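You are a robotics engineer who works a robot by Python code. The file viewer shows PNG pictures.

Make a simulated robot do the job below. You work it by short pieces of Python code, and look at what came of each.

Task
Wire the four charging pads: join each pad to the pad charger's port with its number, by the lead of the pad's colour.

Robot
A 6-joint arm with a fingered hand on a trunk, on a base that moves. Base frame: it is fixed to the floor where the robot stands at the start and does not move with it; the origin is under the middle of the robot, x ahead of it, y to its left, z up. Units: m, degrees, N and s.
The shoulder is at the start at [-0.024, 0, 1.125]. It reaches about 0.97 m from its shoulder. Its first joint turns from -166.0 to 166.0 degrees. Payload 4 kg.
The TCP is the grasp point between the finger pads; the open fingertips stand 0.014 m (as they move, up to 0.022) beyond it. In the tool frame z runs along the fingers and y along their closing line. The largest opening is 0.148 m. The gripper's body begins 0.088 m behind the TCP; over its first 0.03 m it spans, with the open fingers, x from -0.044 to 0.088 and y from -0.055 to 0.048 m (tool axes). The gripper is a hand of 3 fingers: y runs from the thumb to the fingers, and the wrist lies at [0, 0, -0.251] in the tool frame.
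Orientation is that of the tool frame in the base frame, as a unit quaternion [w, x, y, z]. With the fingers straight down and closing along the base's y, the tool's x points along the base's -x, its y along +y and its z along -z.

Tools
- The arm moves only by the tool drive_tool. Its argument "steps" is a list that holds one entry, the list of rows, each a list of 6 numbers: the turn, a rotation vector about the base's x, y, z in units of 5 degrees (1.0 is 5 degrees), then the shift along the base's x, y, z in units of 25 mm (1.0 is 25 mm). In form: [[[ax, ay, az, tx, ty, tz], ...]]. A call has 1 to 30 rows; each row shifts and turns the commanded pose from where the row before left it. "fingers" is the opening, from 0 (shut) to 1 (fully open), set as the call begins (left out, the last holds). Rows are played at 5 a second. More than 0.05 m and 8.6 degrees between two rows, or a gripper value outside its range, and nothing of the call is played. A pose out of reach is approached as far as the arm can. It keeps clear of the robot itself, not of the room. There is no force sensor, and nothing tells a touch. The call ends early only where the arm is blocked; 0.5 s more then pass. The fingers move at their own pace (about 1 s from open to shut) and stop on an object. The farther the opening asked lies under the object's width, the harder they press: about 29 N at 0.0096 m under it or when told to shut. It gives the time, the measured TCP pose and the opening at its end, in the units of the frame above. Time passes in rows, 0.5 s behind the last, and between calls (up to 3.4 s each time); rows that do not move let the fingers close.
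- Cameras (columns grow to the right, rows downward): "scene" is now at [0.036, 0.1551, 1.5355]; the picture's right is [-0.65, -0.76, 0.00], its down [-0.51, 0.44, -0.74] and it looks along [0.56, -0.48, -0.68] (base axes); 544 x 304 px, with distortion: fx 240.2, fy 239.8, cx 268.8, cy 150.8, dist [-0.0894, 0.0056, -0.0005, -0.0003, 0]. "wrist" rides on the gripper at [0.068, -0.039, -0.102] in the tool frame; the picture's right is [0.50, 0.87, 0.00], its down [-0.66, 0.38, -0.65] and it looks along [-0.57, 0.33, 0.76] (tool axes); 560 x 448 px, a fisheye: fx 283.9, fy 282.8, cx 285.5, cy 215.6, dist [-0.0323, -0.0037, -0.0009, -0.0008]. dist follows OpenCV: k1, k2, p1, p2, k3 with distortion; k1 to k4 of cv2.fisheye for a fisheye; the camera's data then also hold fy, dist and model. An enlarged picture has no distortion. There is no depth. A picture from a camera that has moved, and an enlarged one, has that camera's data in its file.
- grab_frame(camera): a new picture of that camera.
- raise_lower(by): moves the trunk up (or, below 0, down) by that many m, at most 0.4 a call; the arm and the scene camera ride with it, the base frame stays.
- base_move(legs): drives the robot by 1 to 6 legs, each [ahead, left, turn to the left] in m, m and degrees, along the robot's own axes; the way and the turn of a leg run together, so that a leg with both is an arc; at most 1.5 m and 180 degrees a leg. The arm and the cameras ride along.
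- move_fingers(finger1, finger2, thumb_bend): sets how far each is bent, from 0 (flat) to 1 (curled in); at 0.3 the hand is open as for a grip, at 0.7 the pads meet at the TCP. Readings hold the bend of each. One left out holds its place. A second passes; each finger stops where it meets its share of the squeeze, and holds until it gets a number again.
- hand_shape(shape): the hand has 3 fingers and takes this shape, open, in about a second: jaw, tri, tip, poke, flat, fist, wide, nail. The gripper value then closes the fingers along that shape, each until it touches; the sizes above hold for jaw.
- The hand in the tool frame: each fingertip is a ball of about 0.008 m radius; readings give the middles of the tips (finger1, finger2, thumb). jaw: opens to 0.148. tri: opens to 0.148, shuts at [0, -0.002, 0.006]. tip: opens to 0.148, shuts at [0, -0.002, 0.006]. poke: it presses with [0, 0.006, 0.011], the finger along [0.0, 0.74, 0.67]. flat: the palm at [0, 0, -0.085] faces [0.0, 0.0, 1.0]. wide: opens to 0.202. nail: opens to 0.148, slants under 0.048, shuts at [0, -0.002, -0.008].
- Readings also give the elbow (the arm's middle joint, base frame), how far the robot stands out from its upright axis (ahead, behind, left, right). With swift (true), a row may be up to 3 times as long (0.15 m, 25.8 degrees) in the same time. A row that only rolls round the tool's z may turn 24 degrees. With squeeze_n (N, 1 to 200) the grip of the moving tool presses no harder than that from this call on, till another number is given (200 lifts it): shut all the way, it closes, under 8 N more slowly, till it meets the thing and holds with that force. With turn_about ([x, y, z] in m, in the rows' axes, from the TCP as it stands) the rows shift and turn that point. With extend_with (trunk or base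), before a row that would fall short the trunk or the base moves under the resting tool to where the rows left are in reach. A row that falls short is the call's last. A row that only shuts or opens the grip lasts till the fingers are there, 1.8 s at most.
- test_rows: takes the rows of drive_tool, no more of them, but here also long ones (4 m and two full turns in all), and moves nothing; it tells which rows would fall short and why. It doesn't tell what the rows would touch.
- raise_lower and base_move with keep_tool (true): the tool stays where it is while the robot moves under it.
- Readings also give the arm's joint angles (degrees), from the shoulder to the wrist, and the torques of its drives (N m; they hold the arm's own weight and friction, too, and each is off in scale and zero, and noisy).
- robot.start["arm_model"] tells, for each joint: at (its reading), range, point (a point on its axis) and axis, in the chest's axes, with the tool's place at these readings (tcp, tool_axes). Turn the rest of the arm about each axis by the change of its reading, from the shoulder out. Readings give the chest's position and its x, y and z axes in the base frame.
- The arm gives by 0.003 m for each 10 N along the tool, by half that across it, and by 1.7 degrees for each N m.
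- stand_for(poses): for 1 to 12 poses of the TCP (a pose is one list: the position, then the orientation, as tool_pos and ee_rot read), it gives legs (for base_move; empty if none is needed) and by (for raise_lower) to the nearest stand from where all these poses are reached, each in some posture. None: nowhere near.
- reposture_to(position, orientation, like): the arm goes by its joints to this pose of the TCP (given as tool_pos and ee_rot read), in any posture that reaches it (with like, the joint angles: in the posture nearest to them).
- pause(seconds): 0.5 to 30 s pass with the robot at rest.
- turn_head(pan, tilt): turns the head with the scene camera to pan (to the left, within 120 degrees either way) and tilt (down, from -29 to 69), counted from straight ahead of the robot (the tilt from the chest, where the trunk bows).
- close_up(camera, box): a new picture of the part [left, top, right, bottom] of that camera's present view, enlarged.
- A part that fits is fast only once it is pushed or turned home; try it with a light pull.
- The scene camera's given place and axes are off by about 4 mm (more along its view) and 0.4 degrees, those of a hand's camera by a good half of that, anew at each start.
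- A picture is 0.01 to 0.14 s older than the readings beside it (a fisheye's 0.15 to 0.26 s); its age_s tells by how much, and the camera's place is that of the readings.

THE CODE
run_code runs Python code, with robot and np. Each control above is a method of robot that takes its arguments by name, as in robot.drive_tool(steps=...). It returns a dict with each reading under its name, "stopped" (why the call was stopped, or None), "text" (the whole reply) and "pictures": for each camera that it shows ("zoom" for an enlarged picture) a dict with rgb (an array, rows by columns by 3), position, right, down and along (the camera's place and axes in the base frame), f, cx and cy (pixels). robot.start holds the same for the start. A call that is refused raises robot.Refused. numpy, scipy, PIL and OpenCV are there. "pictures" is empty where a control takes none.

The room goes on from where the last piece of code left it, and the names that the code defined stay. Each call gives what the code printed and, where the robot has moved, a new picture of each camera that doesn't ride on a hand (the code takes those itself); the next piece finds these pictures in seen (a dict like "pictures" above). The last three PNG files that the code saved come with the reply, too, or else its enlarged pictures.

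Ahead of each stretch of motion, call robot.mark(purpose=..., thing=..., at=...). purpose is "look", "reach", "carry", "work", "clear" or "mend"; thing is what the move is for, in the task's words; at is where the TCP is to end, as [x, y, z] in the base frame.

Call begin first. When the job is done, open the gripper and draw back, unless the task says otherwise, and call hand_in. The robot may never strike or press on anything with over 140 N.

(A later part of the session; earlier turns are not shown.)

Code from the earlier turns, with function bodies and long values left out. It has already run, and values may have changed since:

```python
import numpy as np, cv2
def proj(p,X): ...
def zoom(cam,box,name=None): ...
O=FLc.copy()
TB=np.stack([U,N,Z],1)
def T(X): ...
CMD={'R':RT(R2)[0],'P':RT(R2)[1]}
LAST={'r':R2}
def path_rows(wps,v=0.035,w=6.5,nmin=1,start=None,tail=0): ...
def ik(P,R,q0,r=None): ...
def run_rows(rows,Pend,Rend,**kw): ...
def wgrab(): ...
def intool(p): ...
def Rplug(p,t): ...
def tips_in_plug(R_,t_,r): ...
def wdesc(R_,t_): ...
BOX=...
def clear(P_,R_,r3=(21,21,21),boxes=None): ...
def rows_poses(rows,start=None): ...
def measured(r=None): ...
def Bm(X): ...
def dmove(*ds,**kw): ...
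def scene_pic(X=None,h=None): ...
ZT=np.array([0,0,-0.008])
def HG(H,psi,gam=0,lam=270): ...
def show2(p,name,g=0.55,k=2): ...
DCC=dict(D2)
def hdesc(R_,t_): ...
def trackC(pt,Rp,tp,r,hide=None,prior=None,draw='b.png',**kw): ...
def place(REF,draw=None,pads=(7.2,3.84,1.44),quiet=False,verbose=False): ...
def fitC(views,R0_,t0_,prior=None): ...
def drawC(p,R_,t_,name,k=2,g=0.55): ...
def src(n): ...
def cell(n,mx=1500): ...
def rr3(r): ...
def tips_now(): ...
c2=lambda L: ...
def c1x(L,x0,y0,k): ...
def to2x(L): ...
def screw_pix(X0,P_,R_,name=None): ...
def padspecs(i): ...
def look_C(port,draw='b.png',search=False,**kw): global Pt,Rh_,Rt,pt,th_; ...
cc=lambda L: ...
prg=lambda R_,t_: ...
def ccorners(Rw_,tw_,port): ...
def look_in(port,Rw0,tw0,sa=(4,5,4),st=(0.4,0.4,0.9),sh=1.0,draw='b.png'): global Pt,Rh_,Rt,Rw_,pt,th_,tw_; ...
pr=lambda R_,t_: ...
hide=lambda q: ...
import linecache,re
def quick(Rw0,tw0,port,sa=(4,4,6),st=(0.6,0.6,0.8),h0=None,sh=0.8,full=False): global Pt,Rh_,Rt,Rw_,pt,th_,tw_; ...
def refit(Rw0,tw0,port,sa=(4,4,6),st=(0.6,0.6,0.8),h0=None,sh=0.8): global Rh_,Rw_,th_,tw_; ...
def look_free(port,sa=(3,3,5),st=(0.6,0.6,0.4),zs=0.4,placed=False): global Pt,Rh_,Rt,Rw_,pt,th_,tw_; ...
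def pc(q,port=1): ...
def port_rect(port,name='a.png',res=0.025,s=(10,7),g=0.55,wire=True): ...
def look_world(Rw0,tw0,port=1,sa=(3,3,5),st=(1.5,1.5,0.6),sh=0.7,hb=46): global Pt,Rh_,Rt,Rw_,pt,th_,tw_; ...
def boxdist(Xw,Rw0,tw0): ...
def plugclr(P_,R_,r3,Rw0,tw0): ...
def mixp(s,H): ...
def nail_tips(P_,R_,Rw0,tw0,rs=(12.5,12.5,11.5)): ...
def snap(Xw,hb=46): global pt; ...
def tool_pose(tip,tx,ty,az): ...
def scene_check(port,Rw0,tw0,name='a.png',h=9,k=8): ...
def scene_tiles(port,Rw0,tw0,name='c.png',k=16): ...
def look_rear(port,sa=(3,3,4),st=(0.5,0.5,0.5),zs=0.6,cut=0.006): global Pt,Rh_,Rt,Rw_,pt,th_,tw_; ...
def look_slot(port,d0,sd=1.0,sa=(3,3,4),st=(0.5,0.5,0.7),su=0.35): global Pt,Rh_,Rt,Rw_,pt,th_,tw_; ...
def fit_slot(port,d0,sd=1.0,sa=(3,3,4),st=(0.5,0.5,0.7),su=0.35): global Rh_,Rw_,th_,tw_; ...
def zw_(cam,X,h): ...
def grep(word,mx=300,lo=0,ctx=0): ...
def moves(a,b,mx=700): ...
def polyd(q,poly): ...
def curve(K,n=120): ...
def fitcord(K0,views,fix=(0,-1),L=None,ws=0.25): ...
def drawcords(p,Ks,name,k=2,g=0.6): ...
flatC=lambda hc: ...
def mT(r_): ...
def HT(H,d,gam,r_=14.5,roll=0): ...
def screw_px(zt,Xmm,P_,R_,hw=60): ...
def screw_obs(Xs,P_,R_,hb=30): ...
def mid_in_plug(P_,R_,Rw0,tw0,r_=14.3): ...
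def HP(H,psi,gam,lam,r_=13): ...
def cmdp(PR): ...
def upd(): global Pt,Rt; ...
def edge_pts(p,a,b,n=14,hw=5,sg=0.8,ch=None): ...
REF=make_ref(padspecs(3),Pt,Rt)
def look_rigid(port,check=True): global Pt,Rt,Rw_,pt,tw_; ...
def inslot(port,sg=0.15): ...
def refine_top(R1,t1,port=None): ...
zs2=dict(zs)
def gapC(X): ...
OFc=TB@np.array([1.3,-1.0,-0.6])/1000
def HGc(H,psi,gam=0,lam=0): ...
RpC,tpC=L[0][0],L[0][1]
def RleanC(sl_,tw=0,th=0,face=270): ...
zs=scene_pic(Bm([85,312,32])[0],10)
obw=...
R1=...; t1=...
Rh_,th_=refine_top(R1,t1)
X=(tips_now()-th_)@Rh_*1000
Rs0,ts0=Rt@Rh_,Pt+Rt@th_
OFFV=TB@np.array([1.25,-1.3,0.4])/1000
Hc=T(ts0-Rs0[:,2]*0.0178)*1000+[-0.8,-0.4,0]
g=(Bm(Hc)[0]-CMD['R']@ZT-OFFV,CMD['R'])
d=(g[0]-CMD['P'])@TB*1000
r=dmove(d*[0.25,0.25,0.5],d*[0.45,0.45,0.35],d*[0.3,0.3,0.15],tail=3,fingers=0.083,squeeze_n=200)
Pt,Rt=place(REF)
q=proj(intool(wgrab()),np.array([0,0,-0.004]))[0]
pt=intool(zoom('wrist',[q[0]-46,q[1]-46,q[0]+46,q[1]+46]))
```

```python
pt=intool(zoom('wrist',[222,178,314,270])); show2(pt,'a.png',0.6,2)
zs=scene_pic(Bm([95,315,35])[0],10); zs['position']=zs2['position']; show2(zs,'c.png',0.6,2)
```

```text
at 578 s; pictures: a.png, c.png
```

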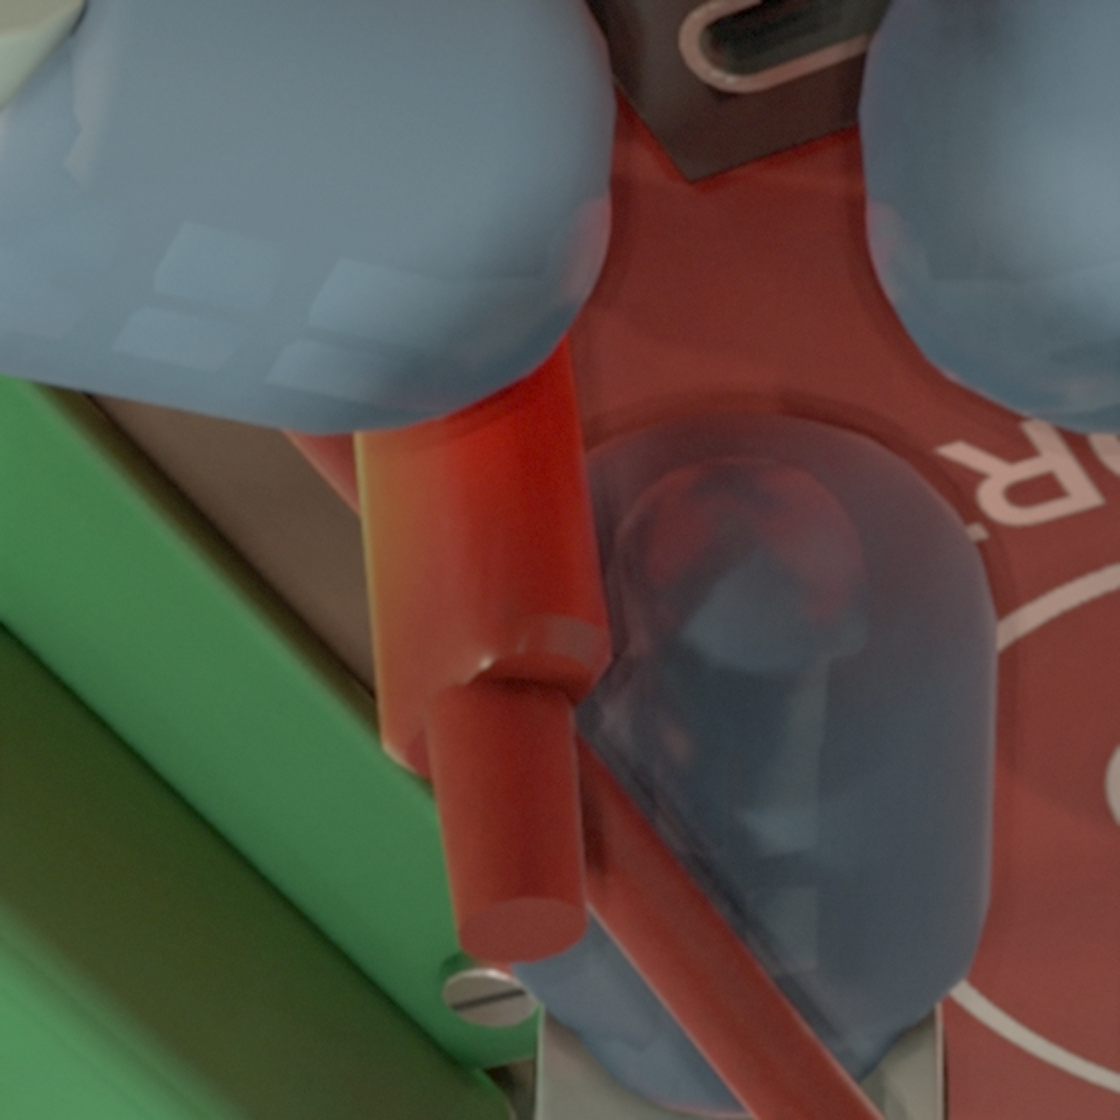

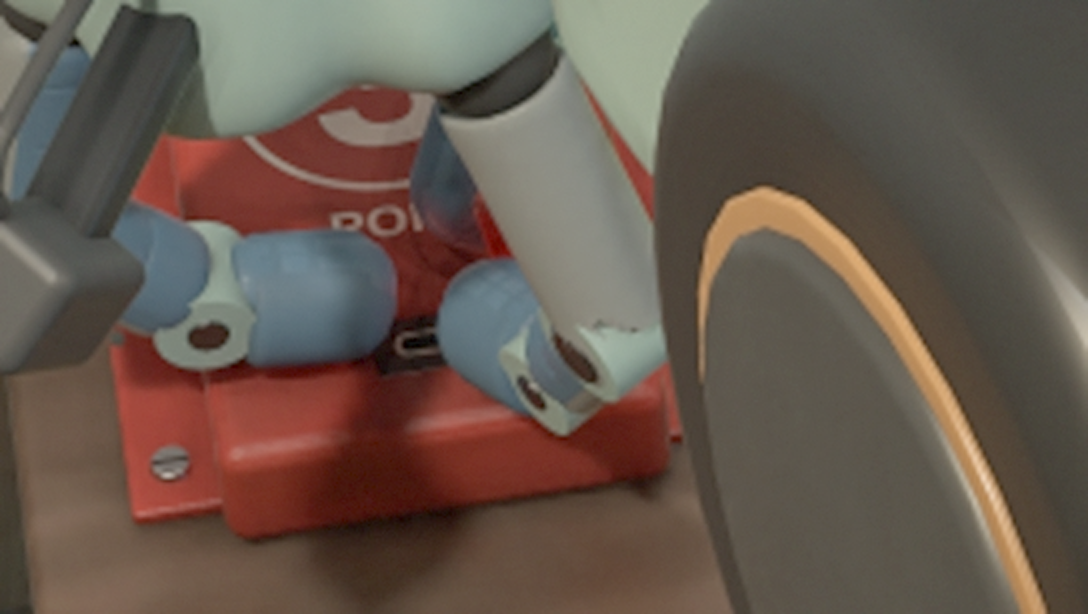

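```python
obw={'body':[(357,440),(370,600),(382,742),(405,768),(428,778),(570,345),(590,500),(610,645),(598,685),(578,705)],'rel':[(437,810),(457,920),(578,760),(585,890)],'end':[(459,938),(490,905),(540,897),(585,918),(560,953),(510,962)]}
R0=Rt.T@RleanC(0,20,0); t0=Rt.T@(Bm([95,323,23])[0]-Pt)
R1,t1,s=fitC([(pt,obw,2.0)],R0,t0); print('free ',wdesc(Rt@R1,Pt+Rt@t1),s.sd.round(2),round(s.cost,1))
Rh_,th_=refine_top(R1,t1)
print('rear',(T(Pt+Rt@(th_-Rh_[:,2]*0.0245))*1000).round(2),'H',(T(Pt+Rt@ZT)*1000).round(1)); tn=tips_now(); X=(tn-th_)@Rh_*1000; print(X.round(1).tolist(),gapC(X),((Pt+tn@Rt.T-O)@TB*1000).round(1).tolist())
```

```text
free  tip [ 98.85 322.93  21.89] axis [ 0.165 -0.222 -0.961] (yaw -53.3) top [ 0.388 -0.881  0.27 ] [1.09 0.51 1.14 0.78 1.04 2.19] 0.8
tool tip [-12.86  -7.47   9.15] axis tilt x 6.10 y -13.59 normal az -85.5 
 tip [ 98.2  321.96  22.7 ] axis [ 0.167 -0.225 -0.96 ] (yaw -53.4) top [ 0.392 -0.878  0.274] [[-27.7, -7.7, -16.8], [-2.8, -9.1, -20.2], [-13.7, 11.7, -13.7]]
rear [ 94.1  327.47  46.22] H [ 81.  321.3  37.5]
[[-25.8, -8.9, -16.7], [-1.9, -10.7, -19.2], [-11.9, 10.6, -12.9]] [14.  -0.3  3.2] [[68.5, 322.6, 34.7], [89.0, 334.9, 38.1], [89.4, 310.5, 37.3]]
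at 578 s; pictures: scene, b.png
```

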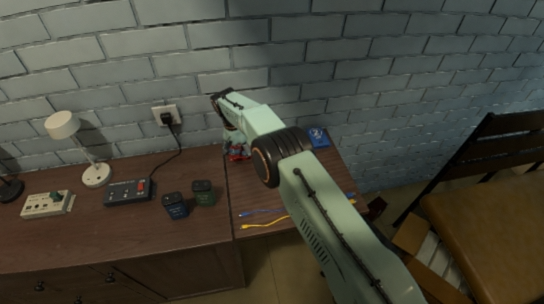

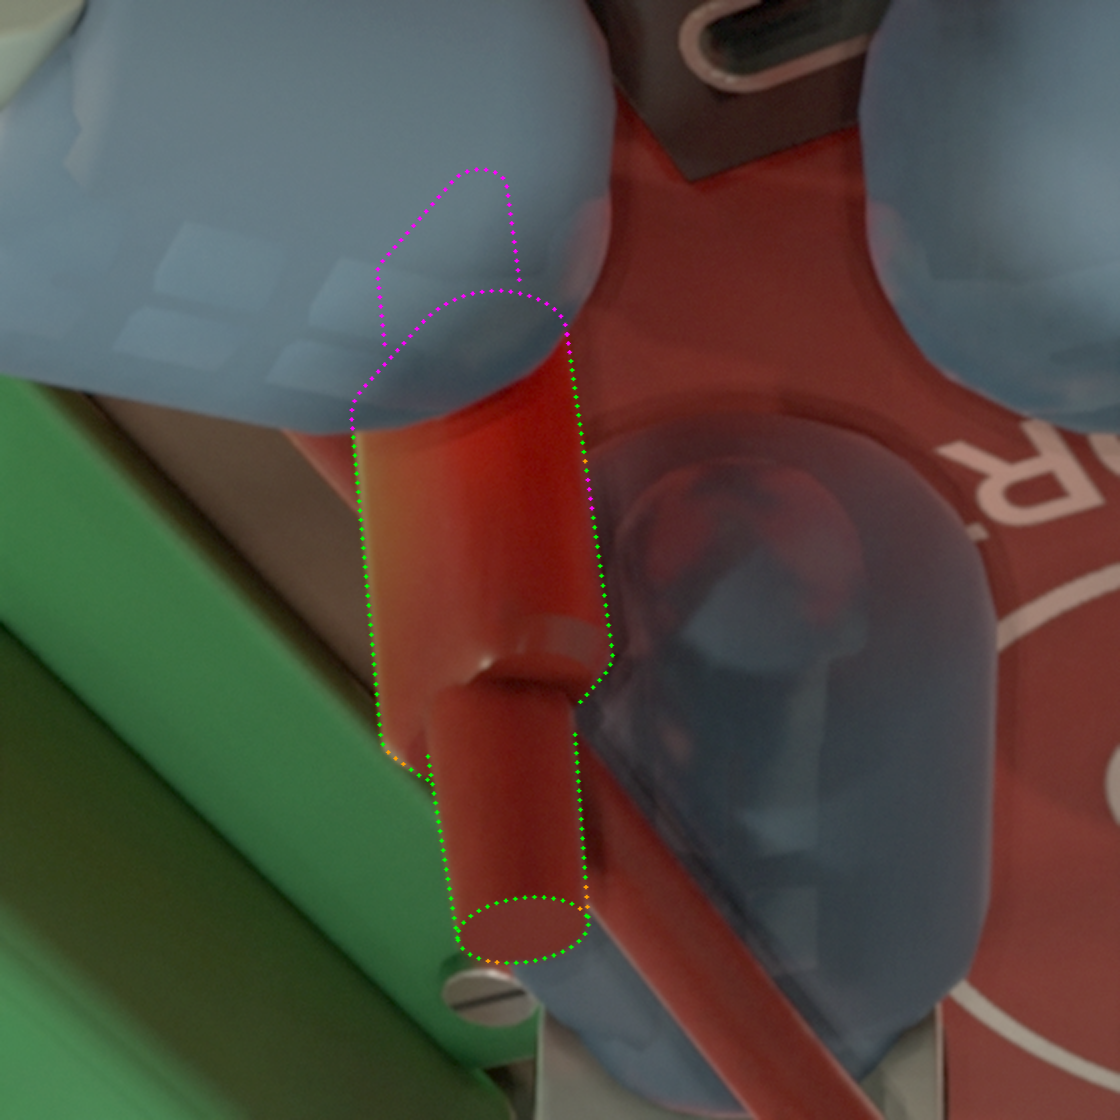

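```python
H1=T(CMD['P']+CMD['R']@ZT)*1000
wps=[HG(H1+[-3,-3,5],174,7,190),HGc([58,304,43],140,3,190),HGc([38,291,40],112),HGc([33.5,289,24],106),HGc([33.5,289,14.5],106)]
rows=path_rows(wps,v=0.008,w=6,tail=3); print(len(rows)); q=np.array(LAST['r']['joint angles']); ok=True
for P_,R_ in rows_poses(rows)[:-3]:
    q,e=ik(P_,R_,q); ok&=e<1e-3; print((T(P_+OFc+R_@th_)*1000).round(1),(T(P_+OFc+R_@(th_-Rh_[:,2]*0.0245))*1000).round(1),clear(P_+OFc,R_,(14,14,14)))
print(ok)
```

```text
20
[ 97.4 320.5  24.9] [ 93.8 326.2  48.4] {'pad3': (6.9, 0), 'table': 29.5}
[ 94.7 317.   27.1] [ 91.9 322.8  50.7] {'pad3': (9.5, 0), 'table': 32.1}
[ 91.  313.   27.7] [ 89.1 318.9  51.4] {'pad3': (10.6, 0), 'table': 33.2}
[ 87.  309.1  27.4] [ 86.1 315.   51.2] {'pad3': (10.7, 0), 'table': 33.3}
[ 82.9 305.3  27.1] [ 82.8 311.   50.9] {'pad3': (10.9, 0), 'table': 33.5}
[ 78.7 301.5  26.9] [ 79.4 307.1  50.7] {'pad3': (11.0, 0), 'table': 33.6}
[ 74.3 297.8  26.6] [ 75.9 303.1  50.5] {'pad3': (11.2, 0), 'table': 33.8}
[ 69.6 294.1  26.2] [ 72.  299.1  50.1] {'pad3': (11.2, 0), 'table': 33.8}
[ 64.5 290.4  25.6] [ 67.6 295.1  49.4] {'pad3': (11.2, 0), 'table': 33.4}
[ 59.1 286.8  24.8] [ 63.  291.1  48.6] {'pad3': (11.2, 19), 'table': 32.9}
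[ 53.7 283.3  24.1] [ 58.2 287.2  47.9] {'pad3': (11.5, 19), 'table': 32.4}
[ 48.2 279.9  23.4] [ 53.3 283.3  47.1] {'pad3': (12.4, 19), 'table': 31.8}
[ 43.6 277.3  20.5] [ 49.1 280.3  44.2] {'pad3': (11.8, 19), 'table': 29.0}
[ 40.4 275.8  14.3] [ 46.1 278.5  38. ] {'pad3': (9.0, 19), 'table': 22.9}
[ 38.3 275.    7. ] [ 44.1 277.4  30.7] {'pad3': (7.0, 19), 'flange3L': (11.5, 0), 'table': 15.5}
[ 37.6 274.7   0.4] [ 43.4 277.   24.1] {'pad3': (6.8, 19), 'flange3L': (5.3, 0), 'table': 8.9}
[ 37.6 274.7  -2.7] [ 43.4 277.   21. ] {'pad3': (6.8, 19), 'flange3L': (2.6, 0), 'table': 5.9}
True
at 578 s; pictures: none, as the robot has not moved
```

```python
robot.mark(purpose='mend',thing="red lead's small plug: stand it at pad 3's corner to grip it anew",at=[float(x) for x in wps[-1][0]])
r=run_rows(rows,*wps[-1])
Pm0,Rt=measured(); off=OFc.copy(); Pt0=Pt=0.5*(CMD['P']+off)+0.5*(Pm0+TB@np.array([0,-2.3,0])/1000); off=Pt-CMD['P']
pt=intool(zoom('wrist',[226,180,318,272])); show2(pt,'b.png',0.6,2); show2(wgrab(),'a.png',0.7,2)
zs=scene_pic(Bm([60,280,20])[0],12); zs['position']=zs2['position']; show2(zs,'c.png',0.7,2)
```

```text
t 582.4 tcp(T) [ 34.9904 291.0178   7.3   ] err mm(T) [2.7904 1.0178 0.2   ] rot err [-0.2553 -0.022  -0.0379] stopped None
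 bend [0.72, 0.72, 0.6] tips [[0.0122, 0.0067, -0.0075], [-0.0129, 0.0064, -0.0084], [0.0002, -0.0142, -0.0081]] 
 q [-17.1, 66.7, 0.0, 45.2, -2.5, 61.1, 62.1] tau [0.61, -27.01, 0.4, -6.74, 0.03, -0.23, -0.12]
at 584 s; pictures: scene, b.png, a.png, c.png
```

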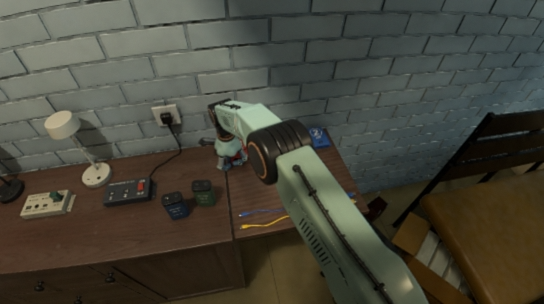

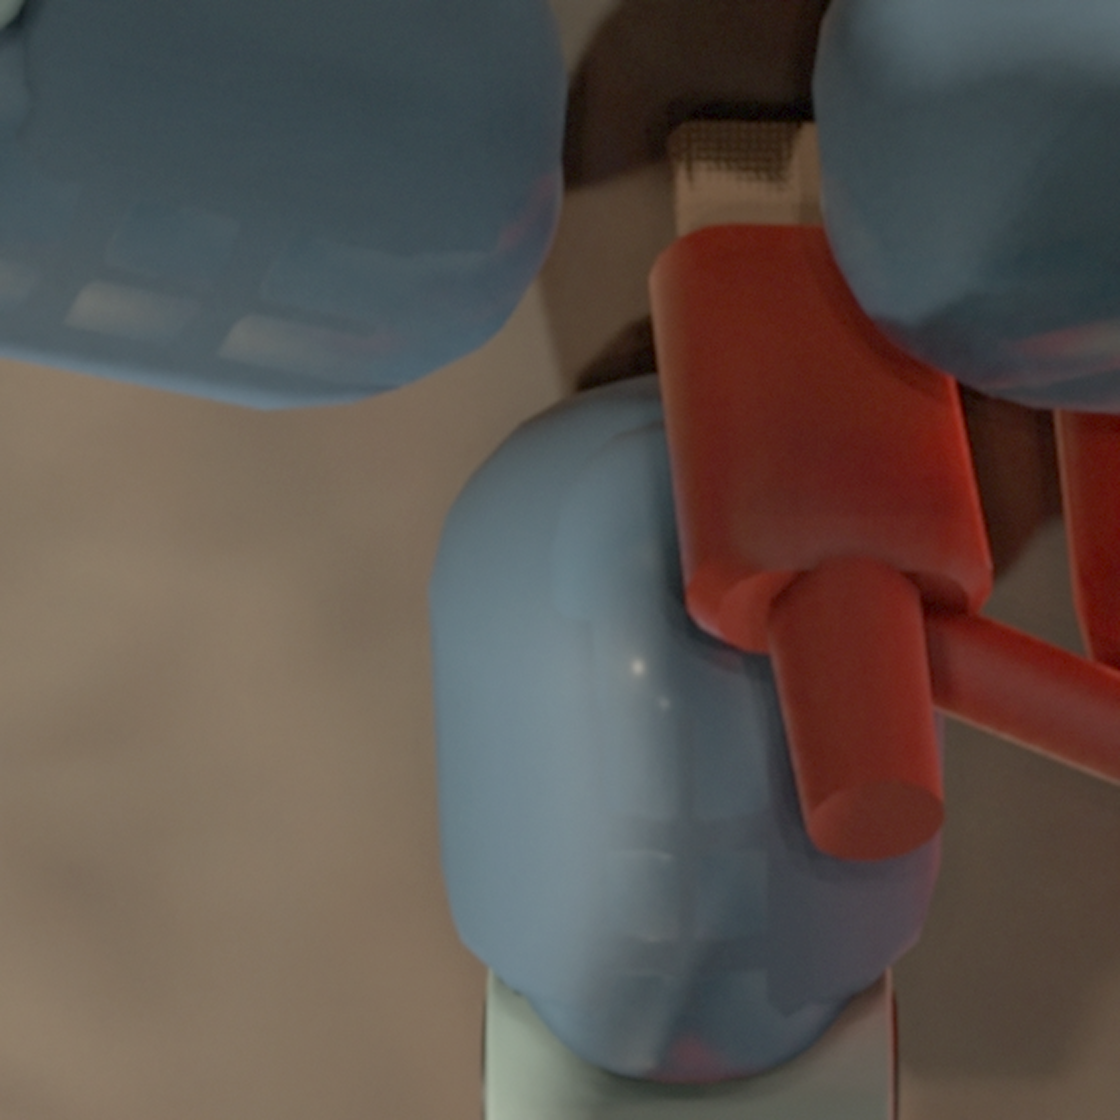

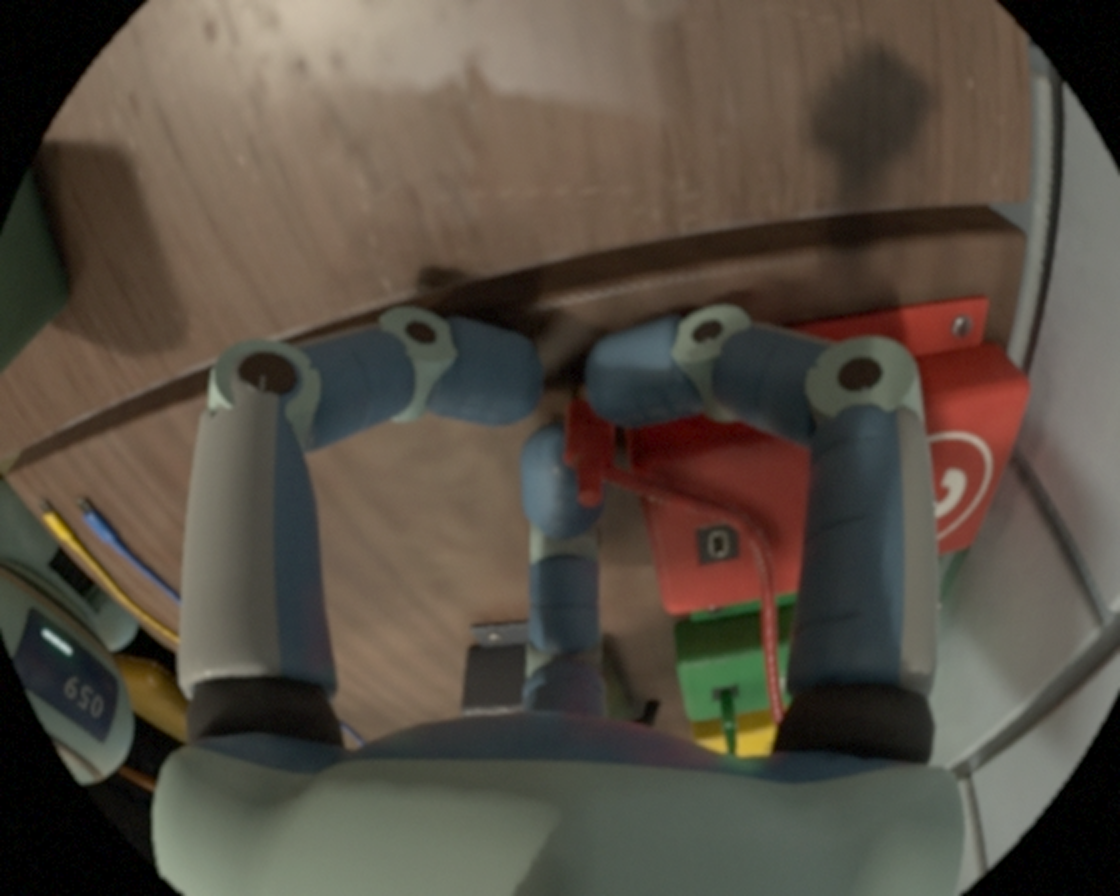

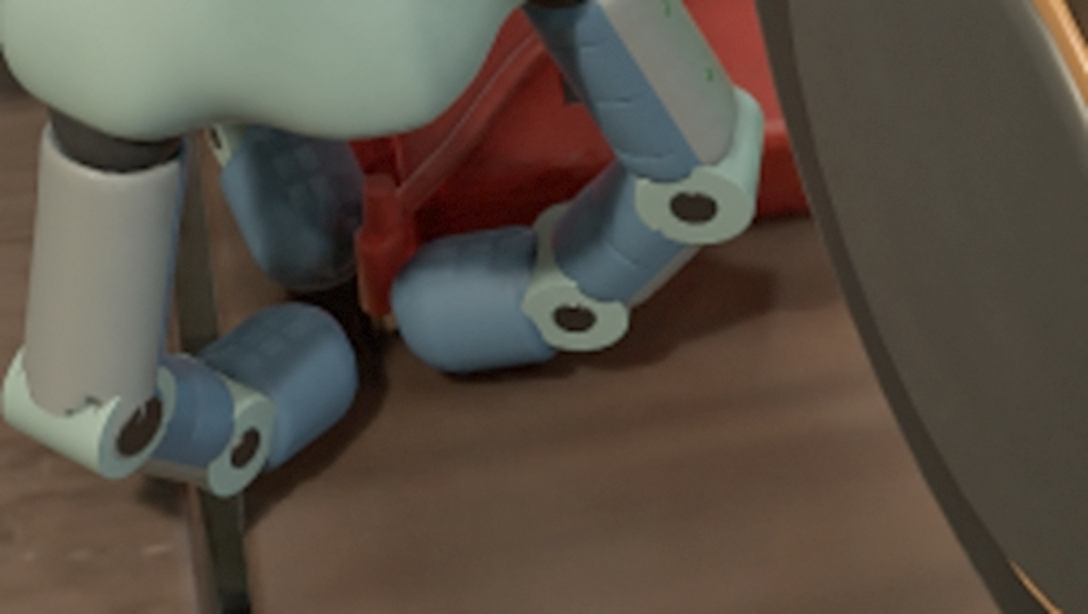

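```python
obw={'body':[(650,275),(668,450),(688,605),(720,640),(765,652),(992,580),(975,610),(960,400),(700,228),(810,226)],'shell':[(670,135),(690,122),(800,122),(677,220)],'rel':[(780,690),(805,820),(925,640),(940,780)],'end':[(808,825),(840,792),(890,782),(943,810),(910,850),(860,860)]}
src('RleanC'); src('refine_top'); print(DCC); print(BOX)
res=[]
for tw0 in (0,40,-40):
    R0=Rt.T@RleanC(5,tw0,5); t0=Rt.T@(Bm([41,293,0])[0]-Pt)
    R1,t1,s=fitC([(pt,obw,2.0)],R0,t0); print('free ',wdesc(Rt@R1,Pt+Rt@t1),hdesc(R1,t1),s.sd.round(2),round(s.cost,1)); res.append((s.cost,R1,t1))
_,R1,t1=min(res,key=lambda x:x[0])
drawC(pt,R1,t1,'b.png'); show2(wgrab(),'a.png',0.7,2); drawC(zs,Rt@R1,Pt+Rt@t1,'c.png');
```

```text
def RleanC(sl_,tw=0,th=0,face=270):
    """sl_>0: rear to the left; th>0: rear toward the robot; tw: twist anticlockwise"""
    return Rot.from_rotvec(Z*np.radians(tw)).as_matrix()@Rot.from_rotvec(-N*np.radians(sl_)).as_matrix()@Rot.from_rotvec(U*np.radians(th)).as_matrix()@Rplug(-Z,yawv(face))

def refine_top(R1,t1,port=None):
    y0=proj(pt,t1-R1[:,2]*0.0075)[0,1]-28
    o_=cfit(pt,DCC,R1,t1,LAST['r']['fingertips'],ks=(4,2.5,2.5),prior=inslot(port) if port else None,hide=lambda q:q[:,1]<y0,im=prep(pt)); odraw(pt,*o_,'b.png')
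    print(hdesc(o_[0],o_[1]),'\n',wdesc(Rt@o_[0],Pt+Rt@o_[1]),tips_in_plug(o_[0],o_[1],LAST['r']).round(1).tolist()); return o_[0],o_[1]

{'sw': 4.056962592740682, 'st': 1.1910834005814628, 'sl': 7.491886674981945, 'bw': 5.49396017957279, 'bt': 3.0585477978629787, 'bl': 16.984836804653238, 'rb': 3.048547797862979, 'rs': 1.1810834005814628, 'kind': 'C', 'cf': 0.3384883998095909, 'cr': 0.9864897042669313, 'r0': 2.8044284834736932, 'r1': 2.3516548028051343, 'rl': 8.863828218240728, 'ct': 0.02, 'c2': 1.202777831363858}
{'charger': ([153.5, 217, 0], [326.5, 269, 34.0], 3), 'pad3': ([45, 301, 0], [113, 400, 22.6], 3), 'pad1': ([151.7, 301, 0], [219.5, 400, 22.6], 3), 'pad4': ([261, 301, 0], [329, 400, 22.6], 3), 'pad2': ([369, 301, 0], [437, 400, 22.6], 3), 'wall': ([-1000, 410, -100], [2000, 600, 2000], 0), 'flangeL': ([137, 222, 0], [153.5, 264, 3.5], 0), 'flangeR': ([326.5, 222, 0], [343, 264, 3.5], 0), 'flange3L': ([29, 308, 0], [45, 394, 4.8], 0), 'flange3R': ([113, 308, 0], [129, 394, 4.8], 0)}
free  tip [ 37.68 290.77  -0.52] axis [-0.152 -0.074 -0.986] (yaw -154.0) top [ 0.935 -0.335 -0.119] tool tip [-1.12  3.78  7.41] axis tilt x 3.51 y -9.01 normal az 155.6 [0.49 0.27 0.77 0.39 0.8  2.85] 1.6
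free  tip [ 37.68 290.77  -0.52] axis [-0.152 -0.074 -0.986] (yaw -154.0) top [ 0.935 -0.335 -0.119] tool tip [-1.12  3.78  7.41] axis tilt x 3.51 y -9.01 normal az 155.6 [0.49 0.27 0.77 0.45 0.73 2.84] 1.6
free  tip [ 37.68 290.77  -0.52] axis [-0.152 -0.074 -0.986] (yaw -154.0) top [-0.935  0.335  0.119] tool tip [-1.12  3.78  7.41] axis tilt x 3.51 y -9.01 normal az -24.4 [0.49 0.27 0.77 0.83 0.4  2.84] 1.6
at 584 s; pictures: b.png, a.png, c.png
```

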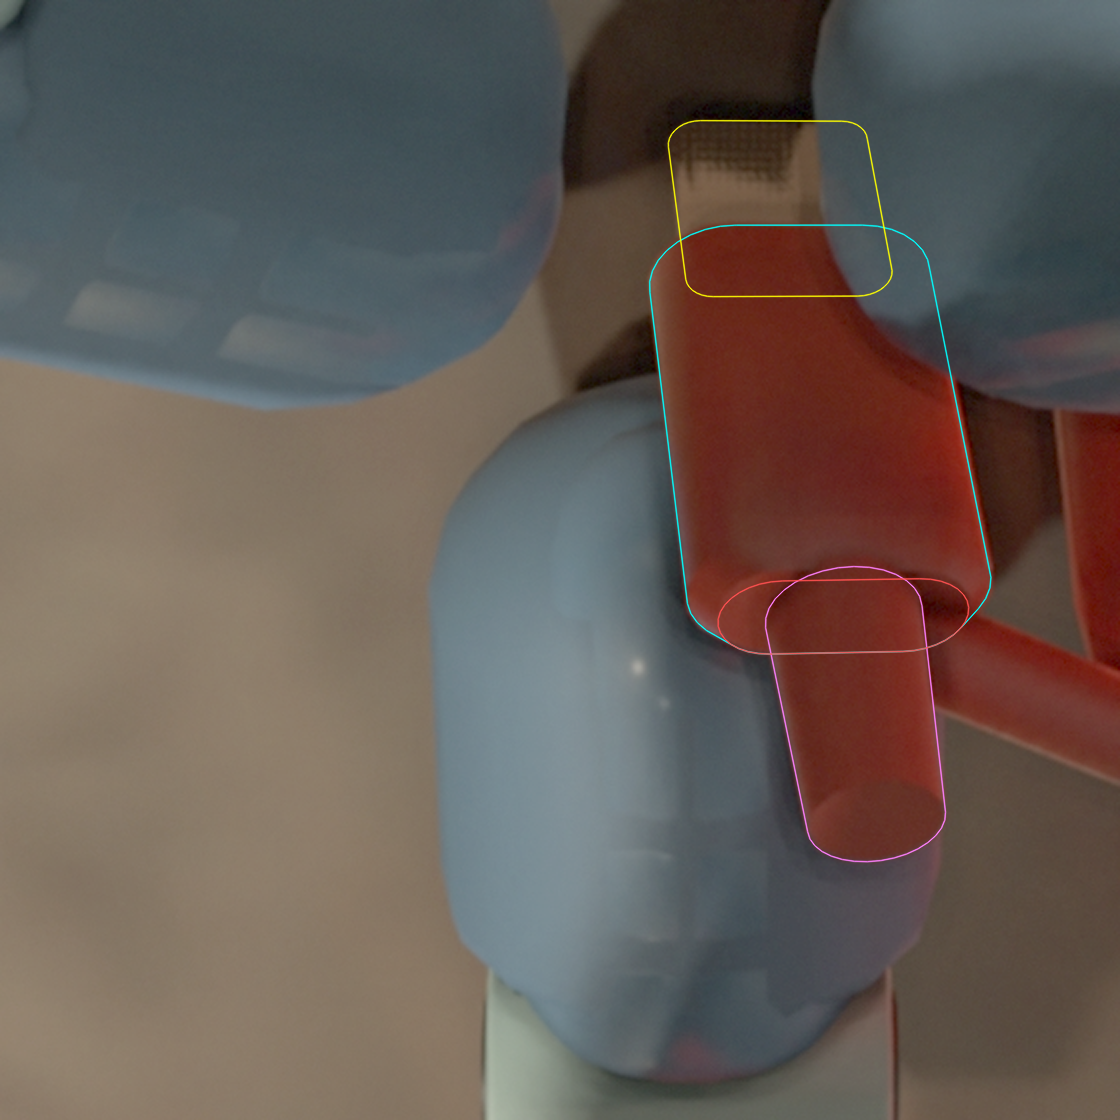

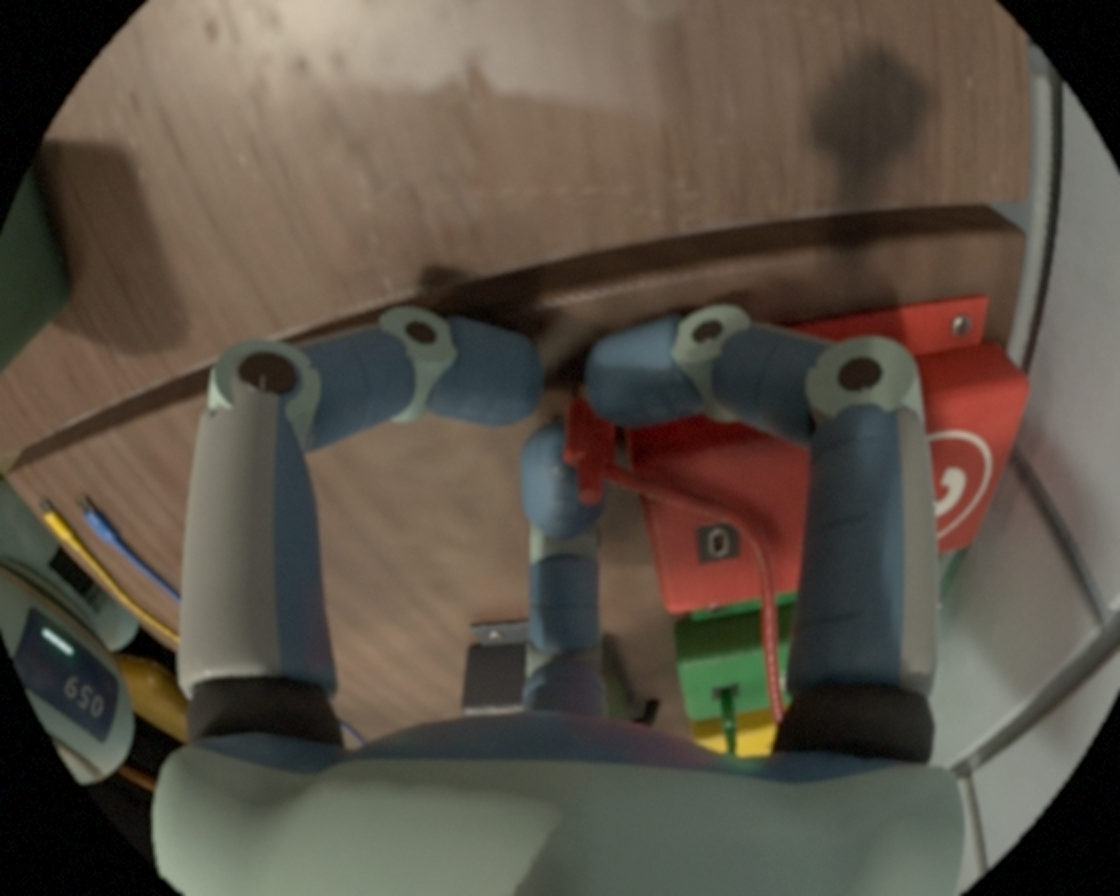

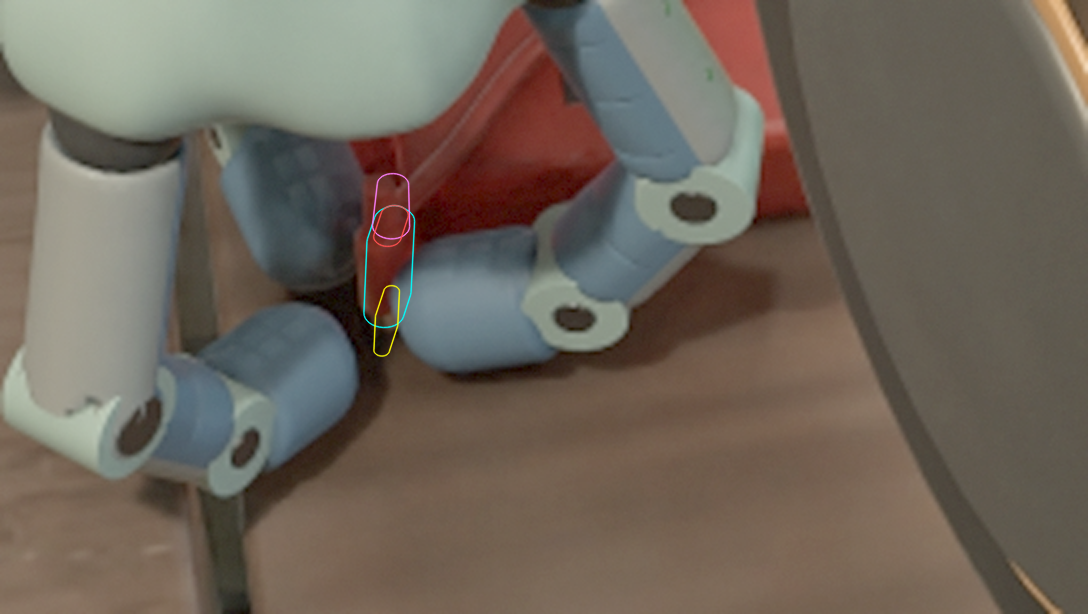

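```python
Rh_,th_=R1,t1
tn=tips_now(); X=(tn-th_)@Rh_*1000; print((tn*1000).round(1).tolist(),X.round(1).tolist(),gapC(X),ZT)
print('H true',(T(Pt+Rt@ZT)*1000).round(1),'cmd',(T(CMD['P']+CMD['R']@ZT)*1000).round(1))
print('prev T grip: axis at tips plane',((tpC-RpC[:,2]*((tpC[2]+0.008)/RpC[2,2]))*1000).round(2),hdesc(RpC,tpC))
dtool=np.array([-1.12+1.0,3.78-0.3,7.41+8-20.3])/1000
d=(Rt@dtool)@TB*1000; print(d.round(2), clear(Pt+Rt@dtool,Rt,(14,14,14)))
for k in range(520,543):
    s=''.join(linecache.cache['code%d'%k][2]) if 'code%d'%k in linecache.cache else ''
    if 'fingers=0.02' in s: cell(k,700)
```

```text
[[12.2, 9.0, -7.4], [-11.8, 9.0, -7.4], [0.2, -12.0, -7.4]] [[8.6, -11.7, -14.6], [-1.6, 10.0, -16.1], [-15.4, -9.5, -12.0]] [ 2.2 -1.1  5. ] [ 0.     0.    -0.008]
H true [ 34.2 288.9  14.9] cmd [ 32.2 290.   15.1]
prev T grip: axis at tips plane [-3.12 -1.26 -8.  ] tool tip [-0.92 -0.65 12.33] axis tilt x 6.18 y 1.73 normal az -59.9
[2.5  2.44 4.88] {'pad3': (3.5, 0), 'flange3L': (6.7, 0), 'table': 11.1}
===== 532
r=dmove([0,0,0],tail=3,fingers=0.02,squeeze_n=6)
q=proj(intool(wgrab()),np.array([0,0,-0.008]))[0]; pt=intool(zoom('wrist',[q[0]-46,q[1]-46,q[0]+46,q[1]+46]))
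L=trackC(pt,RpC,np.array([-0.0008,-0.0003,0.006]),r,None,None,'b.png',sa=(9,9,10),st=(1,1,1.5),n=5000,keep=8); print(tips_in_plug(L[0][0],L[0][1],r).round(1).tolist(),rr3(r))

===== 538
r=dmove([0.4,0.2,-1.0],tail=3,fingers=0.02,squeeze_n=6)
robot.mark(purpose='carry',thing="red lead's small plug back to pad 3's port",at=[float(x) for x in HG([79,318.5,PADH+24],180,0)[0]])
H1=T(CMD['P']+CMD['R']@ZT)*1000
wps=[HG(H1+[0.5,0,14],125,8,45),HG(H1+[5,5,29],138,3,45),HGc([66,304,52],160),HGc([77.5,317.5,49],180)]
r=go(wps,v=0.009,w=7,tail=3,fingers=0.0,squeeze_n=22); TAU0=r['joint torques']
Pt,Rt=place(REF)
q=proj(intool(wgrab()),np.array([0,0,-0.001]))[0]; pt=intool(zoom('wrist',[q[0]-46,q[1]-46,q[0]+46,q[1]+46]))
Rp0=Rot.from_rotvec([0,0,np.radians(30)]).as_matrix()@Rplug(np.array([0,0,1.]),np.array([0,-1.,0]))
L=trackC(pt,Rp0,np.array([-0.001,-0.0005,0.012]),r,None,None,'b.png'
at 584 s; pictures: scene
```

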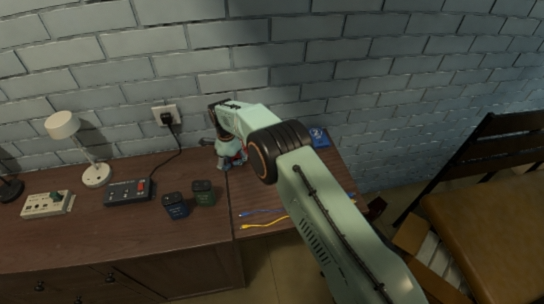

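```python
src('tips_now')
robot.mark(purpose='mend',thing="red lead's small plug: grip it anew",at=[float(x) for x in CMD['P']+TB@d/1000])
r=dmove(d*[0.3,0.3,0.5],d*[0.7,0.7,0.5],tail=1,fingers=0.083,squeeze_n=200)
r=dmove([0,0,0],tail=3,fingers=0.02,squeeze_n=6)
q=proj(intool(wgrab()),np.array([0,0,-0.004]))[0]; pt=intool(zoom('wrist',[q[0]-46,q[1]-46,q[0]+46,q[1]+46]))
Rp0=Rplug(np.array([0,0,1.]),np.array([np.cos(np.radians(-35)),np.sin(np.radians(-35)),0]))
L=trackC(pt,Rp0,np.array([-0.001,0.0,0.012]),r,None,None,'b.png',sa=(9,9,20),st=(1.5,1.5,1.5),n=5000,keep=8); print(tips_in_plug(L[0][0],L[0][1],r).round(1).tolist(),rr3(r))
show2(pt,'a.png',0.6,2)
```

```text
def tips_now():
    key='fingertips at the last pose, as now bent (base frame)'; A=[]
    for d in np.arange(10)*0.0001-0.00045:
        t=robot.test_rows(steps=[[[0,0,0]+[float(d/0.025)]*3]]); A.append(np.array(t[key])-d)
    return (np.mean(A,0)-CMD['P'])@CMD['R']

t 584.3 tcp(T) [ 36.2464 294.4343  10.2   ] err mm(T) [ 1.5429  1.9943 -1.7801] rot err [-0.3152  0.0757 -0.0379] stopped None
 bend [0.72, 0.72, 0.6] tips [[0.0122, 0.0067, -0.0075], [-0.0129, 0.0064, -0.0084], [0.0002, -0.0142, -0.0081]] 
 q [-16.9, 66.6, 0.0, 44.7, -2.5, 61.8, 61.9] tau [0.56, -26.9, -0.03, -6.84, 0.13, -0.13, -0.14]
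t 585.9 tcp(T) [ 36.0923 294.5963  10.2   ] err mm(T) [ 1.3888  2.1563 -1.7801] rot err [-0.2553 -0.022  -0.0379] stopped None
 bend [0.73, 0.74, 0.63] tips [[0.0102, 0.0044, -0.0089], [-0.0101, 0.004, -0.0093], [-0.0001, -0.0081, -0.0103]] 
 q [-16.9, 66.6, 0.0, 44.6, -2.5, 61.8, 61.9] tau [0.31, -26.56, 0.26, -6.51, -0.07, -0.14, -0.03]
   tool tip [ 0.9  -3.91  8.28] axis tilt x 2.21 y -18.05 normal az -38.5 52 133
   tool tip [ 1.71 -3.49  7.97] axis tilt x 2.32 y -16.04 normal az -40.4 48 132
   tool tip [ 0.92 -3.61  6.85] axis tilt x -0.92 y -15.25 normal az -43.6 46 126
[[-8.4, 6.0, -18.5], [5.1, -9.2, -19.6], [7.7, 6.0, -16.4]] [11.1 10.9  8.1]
at 586 s; pictures: scene, b.png, a.png
```

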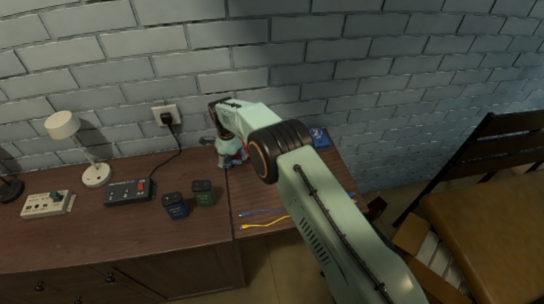

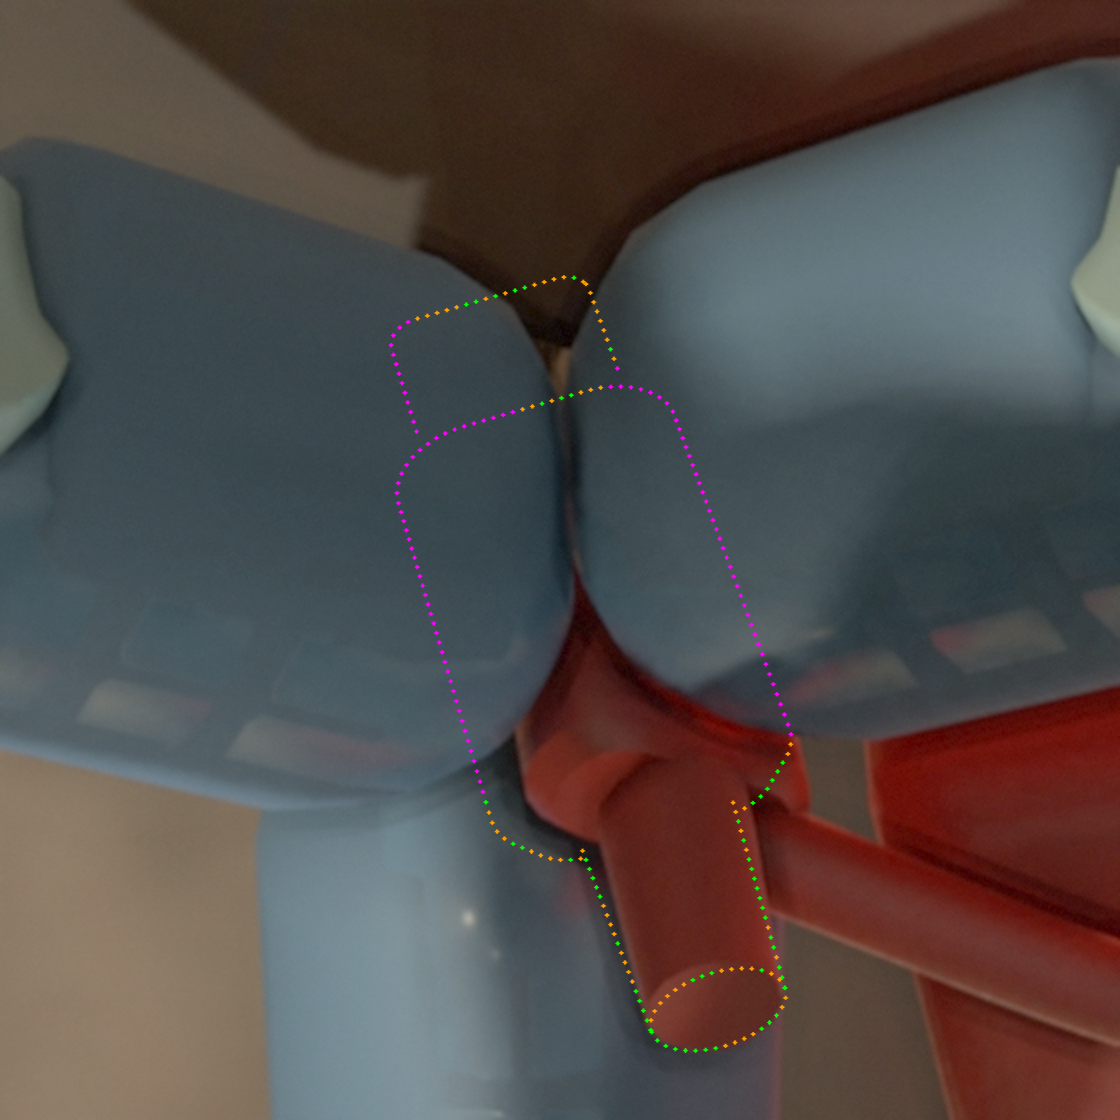

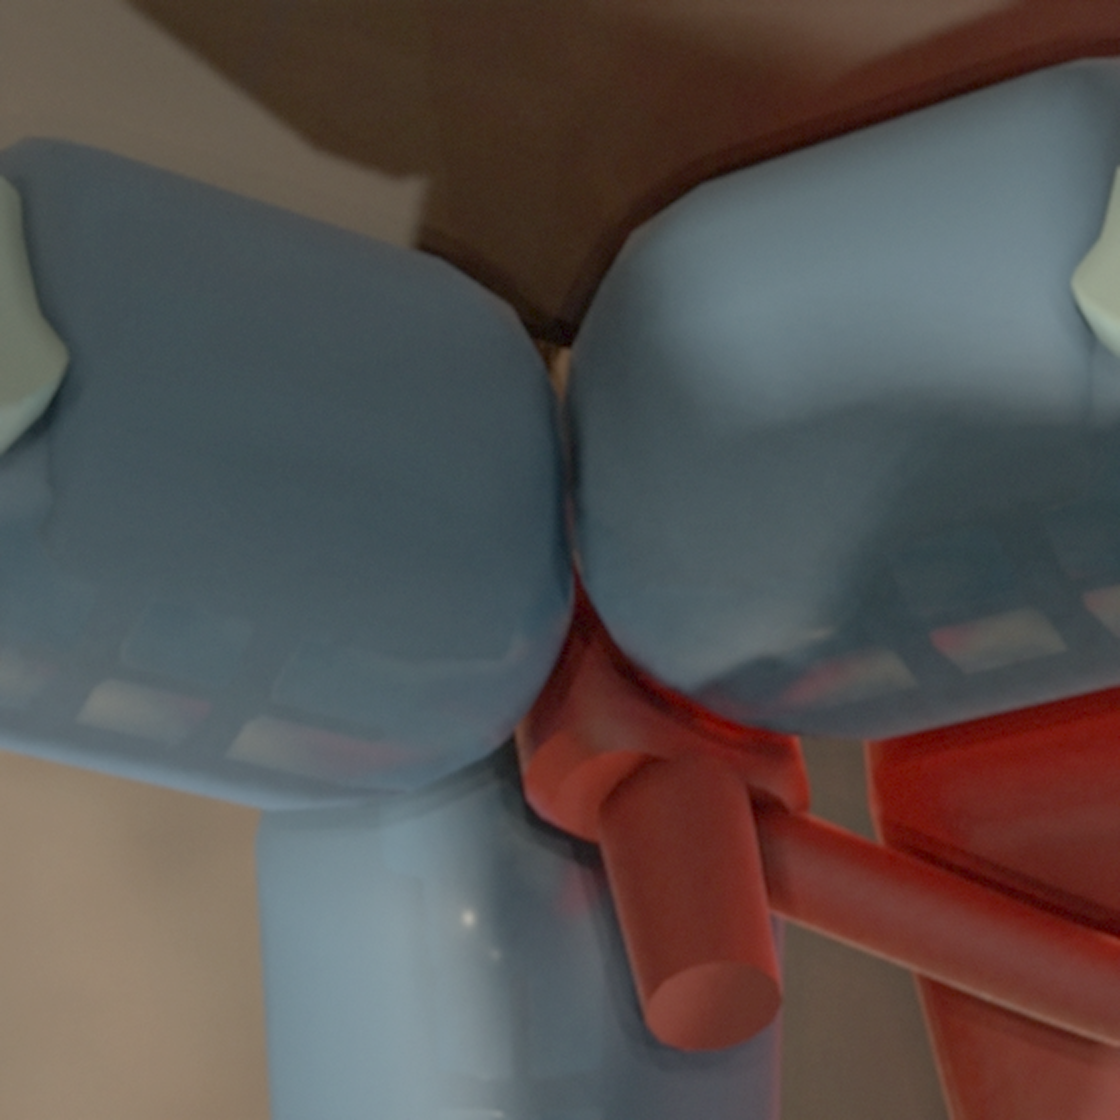

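```python
obw={'body':[(519,725),(522,775),(540,812),(598,838),(798,740),(809,790),(804,810)],'rel':[(603,850),(643,1000),(752,810),(777,980)],'end':[(645,1012),(665,980),(720,962),(772,985),(770,1022),(700,1050),(660,1040)]}
Pt=Pt+TB@d/1000
res=[]
for az in (-30,-60,0):
    R0=Rplug(np.array([0,-0.2,1.]),np.array([np.cos(np.radians(az)),np.sin(np.radians(az)),0])); t0=np.array([0,-0.002,0.010])
    R1,t1,s=fitC([(pt,obw,2.0)],R0,t0); print(wdesc(Rt@R1,Pt+Rt@t1),hdesc(R1,t1),s.sd.round(2),round(s.cost,1)); res.append((s.cost,R1,t1))
_,R1,t1=min(res,key=lambda x:x[0])
drawC(pt,R1,t1,'b.png'); show2(wgrab(),'a.png',0.7,2)
zs=scene_pic(Bm([45,290,15])[0],10); zs['position']=zs2['position']; drawC(zs,Rt@R1,Pt+Rt@t1,'c.png');
tn=tips_now(); X=(tn-t1)@R1*1000; print((tn*1000).round(1).tolist(),X.round(1).tolist(),gapC(X))
```

```text
tip [ 39.86 291.35  -2.28] axis [-0.165 -0.103 -1.001] (yaw -148.1) top [-0.783  0.621 -0.035] tool tip [-2.16  2.24 14.06] axis tilt x 2.89 y -10.68 normal az -5.6 [0.98 0.7  1.25 1.08 1.54 3.25] 1.3
tip [ 39.09 291.55  -1.87] axis [-0.178 -0.099 -0.999] (yaw -150.9) top [-0.8    0.593 -0.09 ] tool tip [-1.46  1.84 13.65] axis tilt x 3.58 y -11.05 normal az -7.5 [1.13 0.75 1.41 1.67 1.94 4.94] 3.1
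tip [ 40.39 291.2   -1.93] axis [-0.135 -0.11  -1.005] (yaw -140.8) top [-0.754  0.656  0.03 ] tool tip [-2.64  2.5  13.71] axis tilt x 1.38 y -9.78 normal az -3.0 [0.97 0.72 1.27 0.95 1.53 2.85] 1.2
[[10.2, 5.9, -8.3], [-9.8, 6.0, -8.3], [0.2, -6.1, -9.3]] [[-0.5, 13.3, -22.4], [0.6, -6.6, -22.9], [12.3, 4.1, -21.6]] [ 2.3 -4.5 -0.4]
at 586 s; pictures: scene, b.png, a.png, c.png
```

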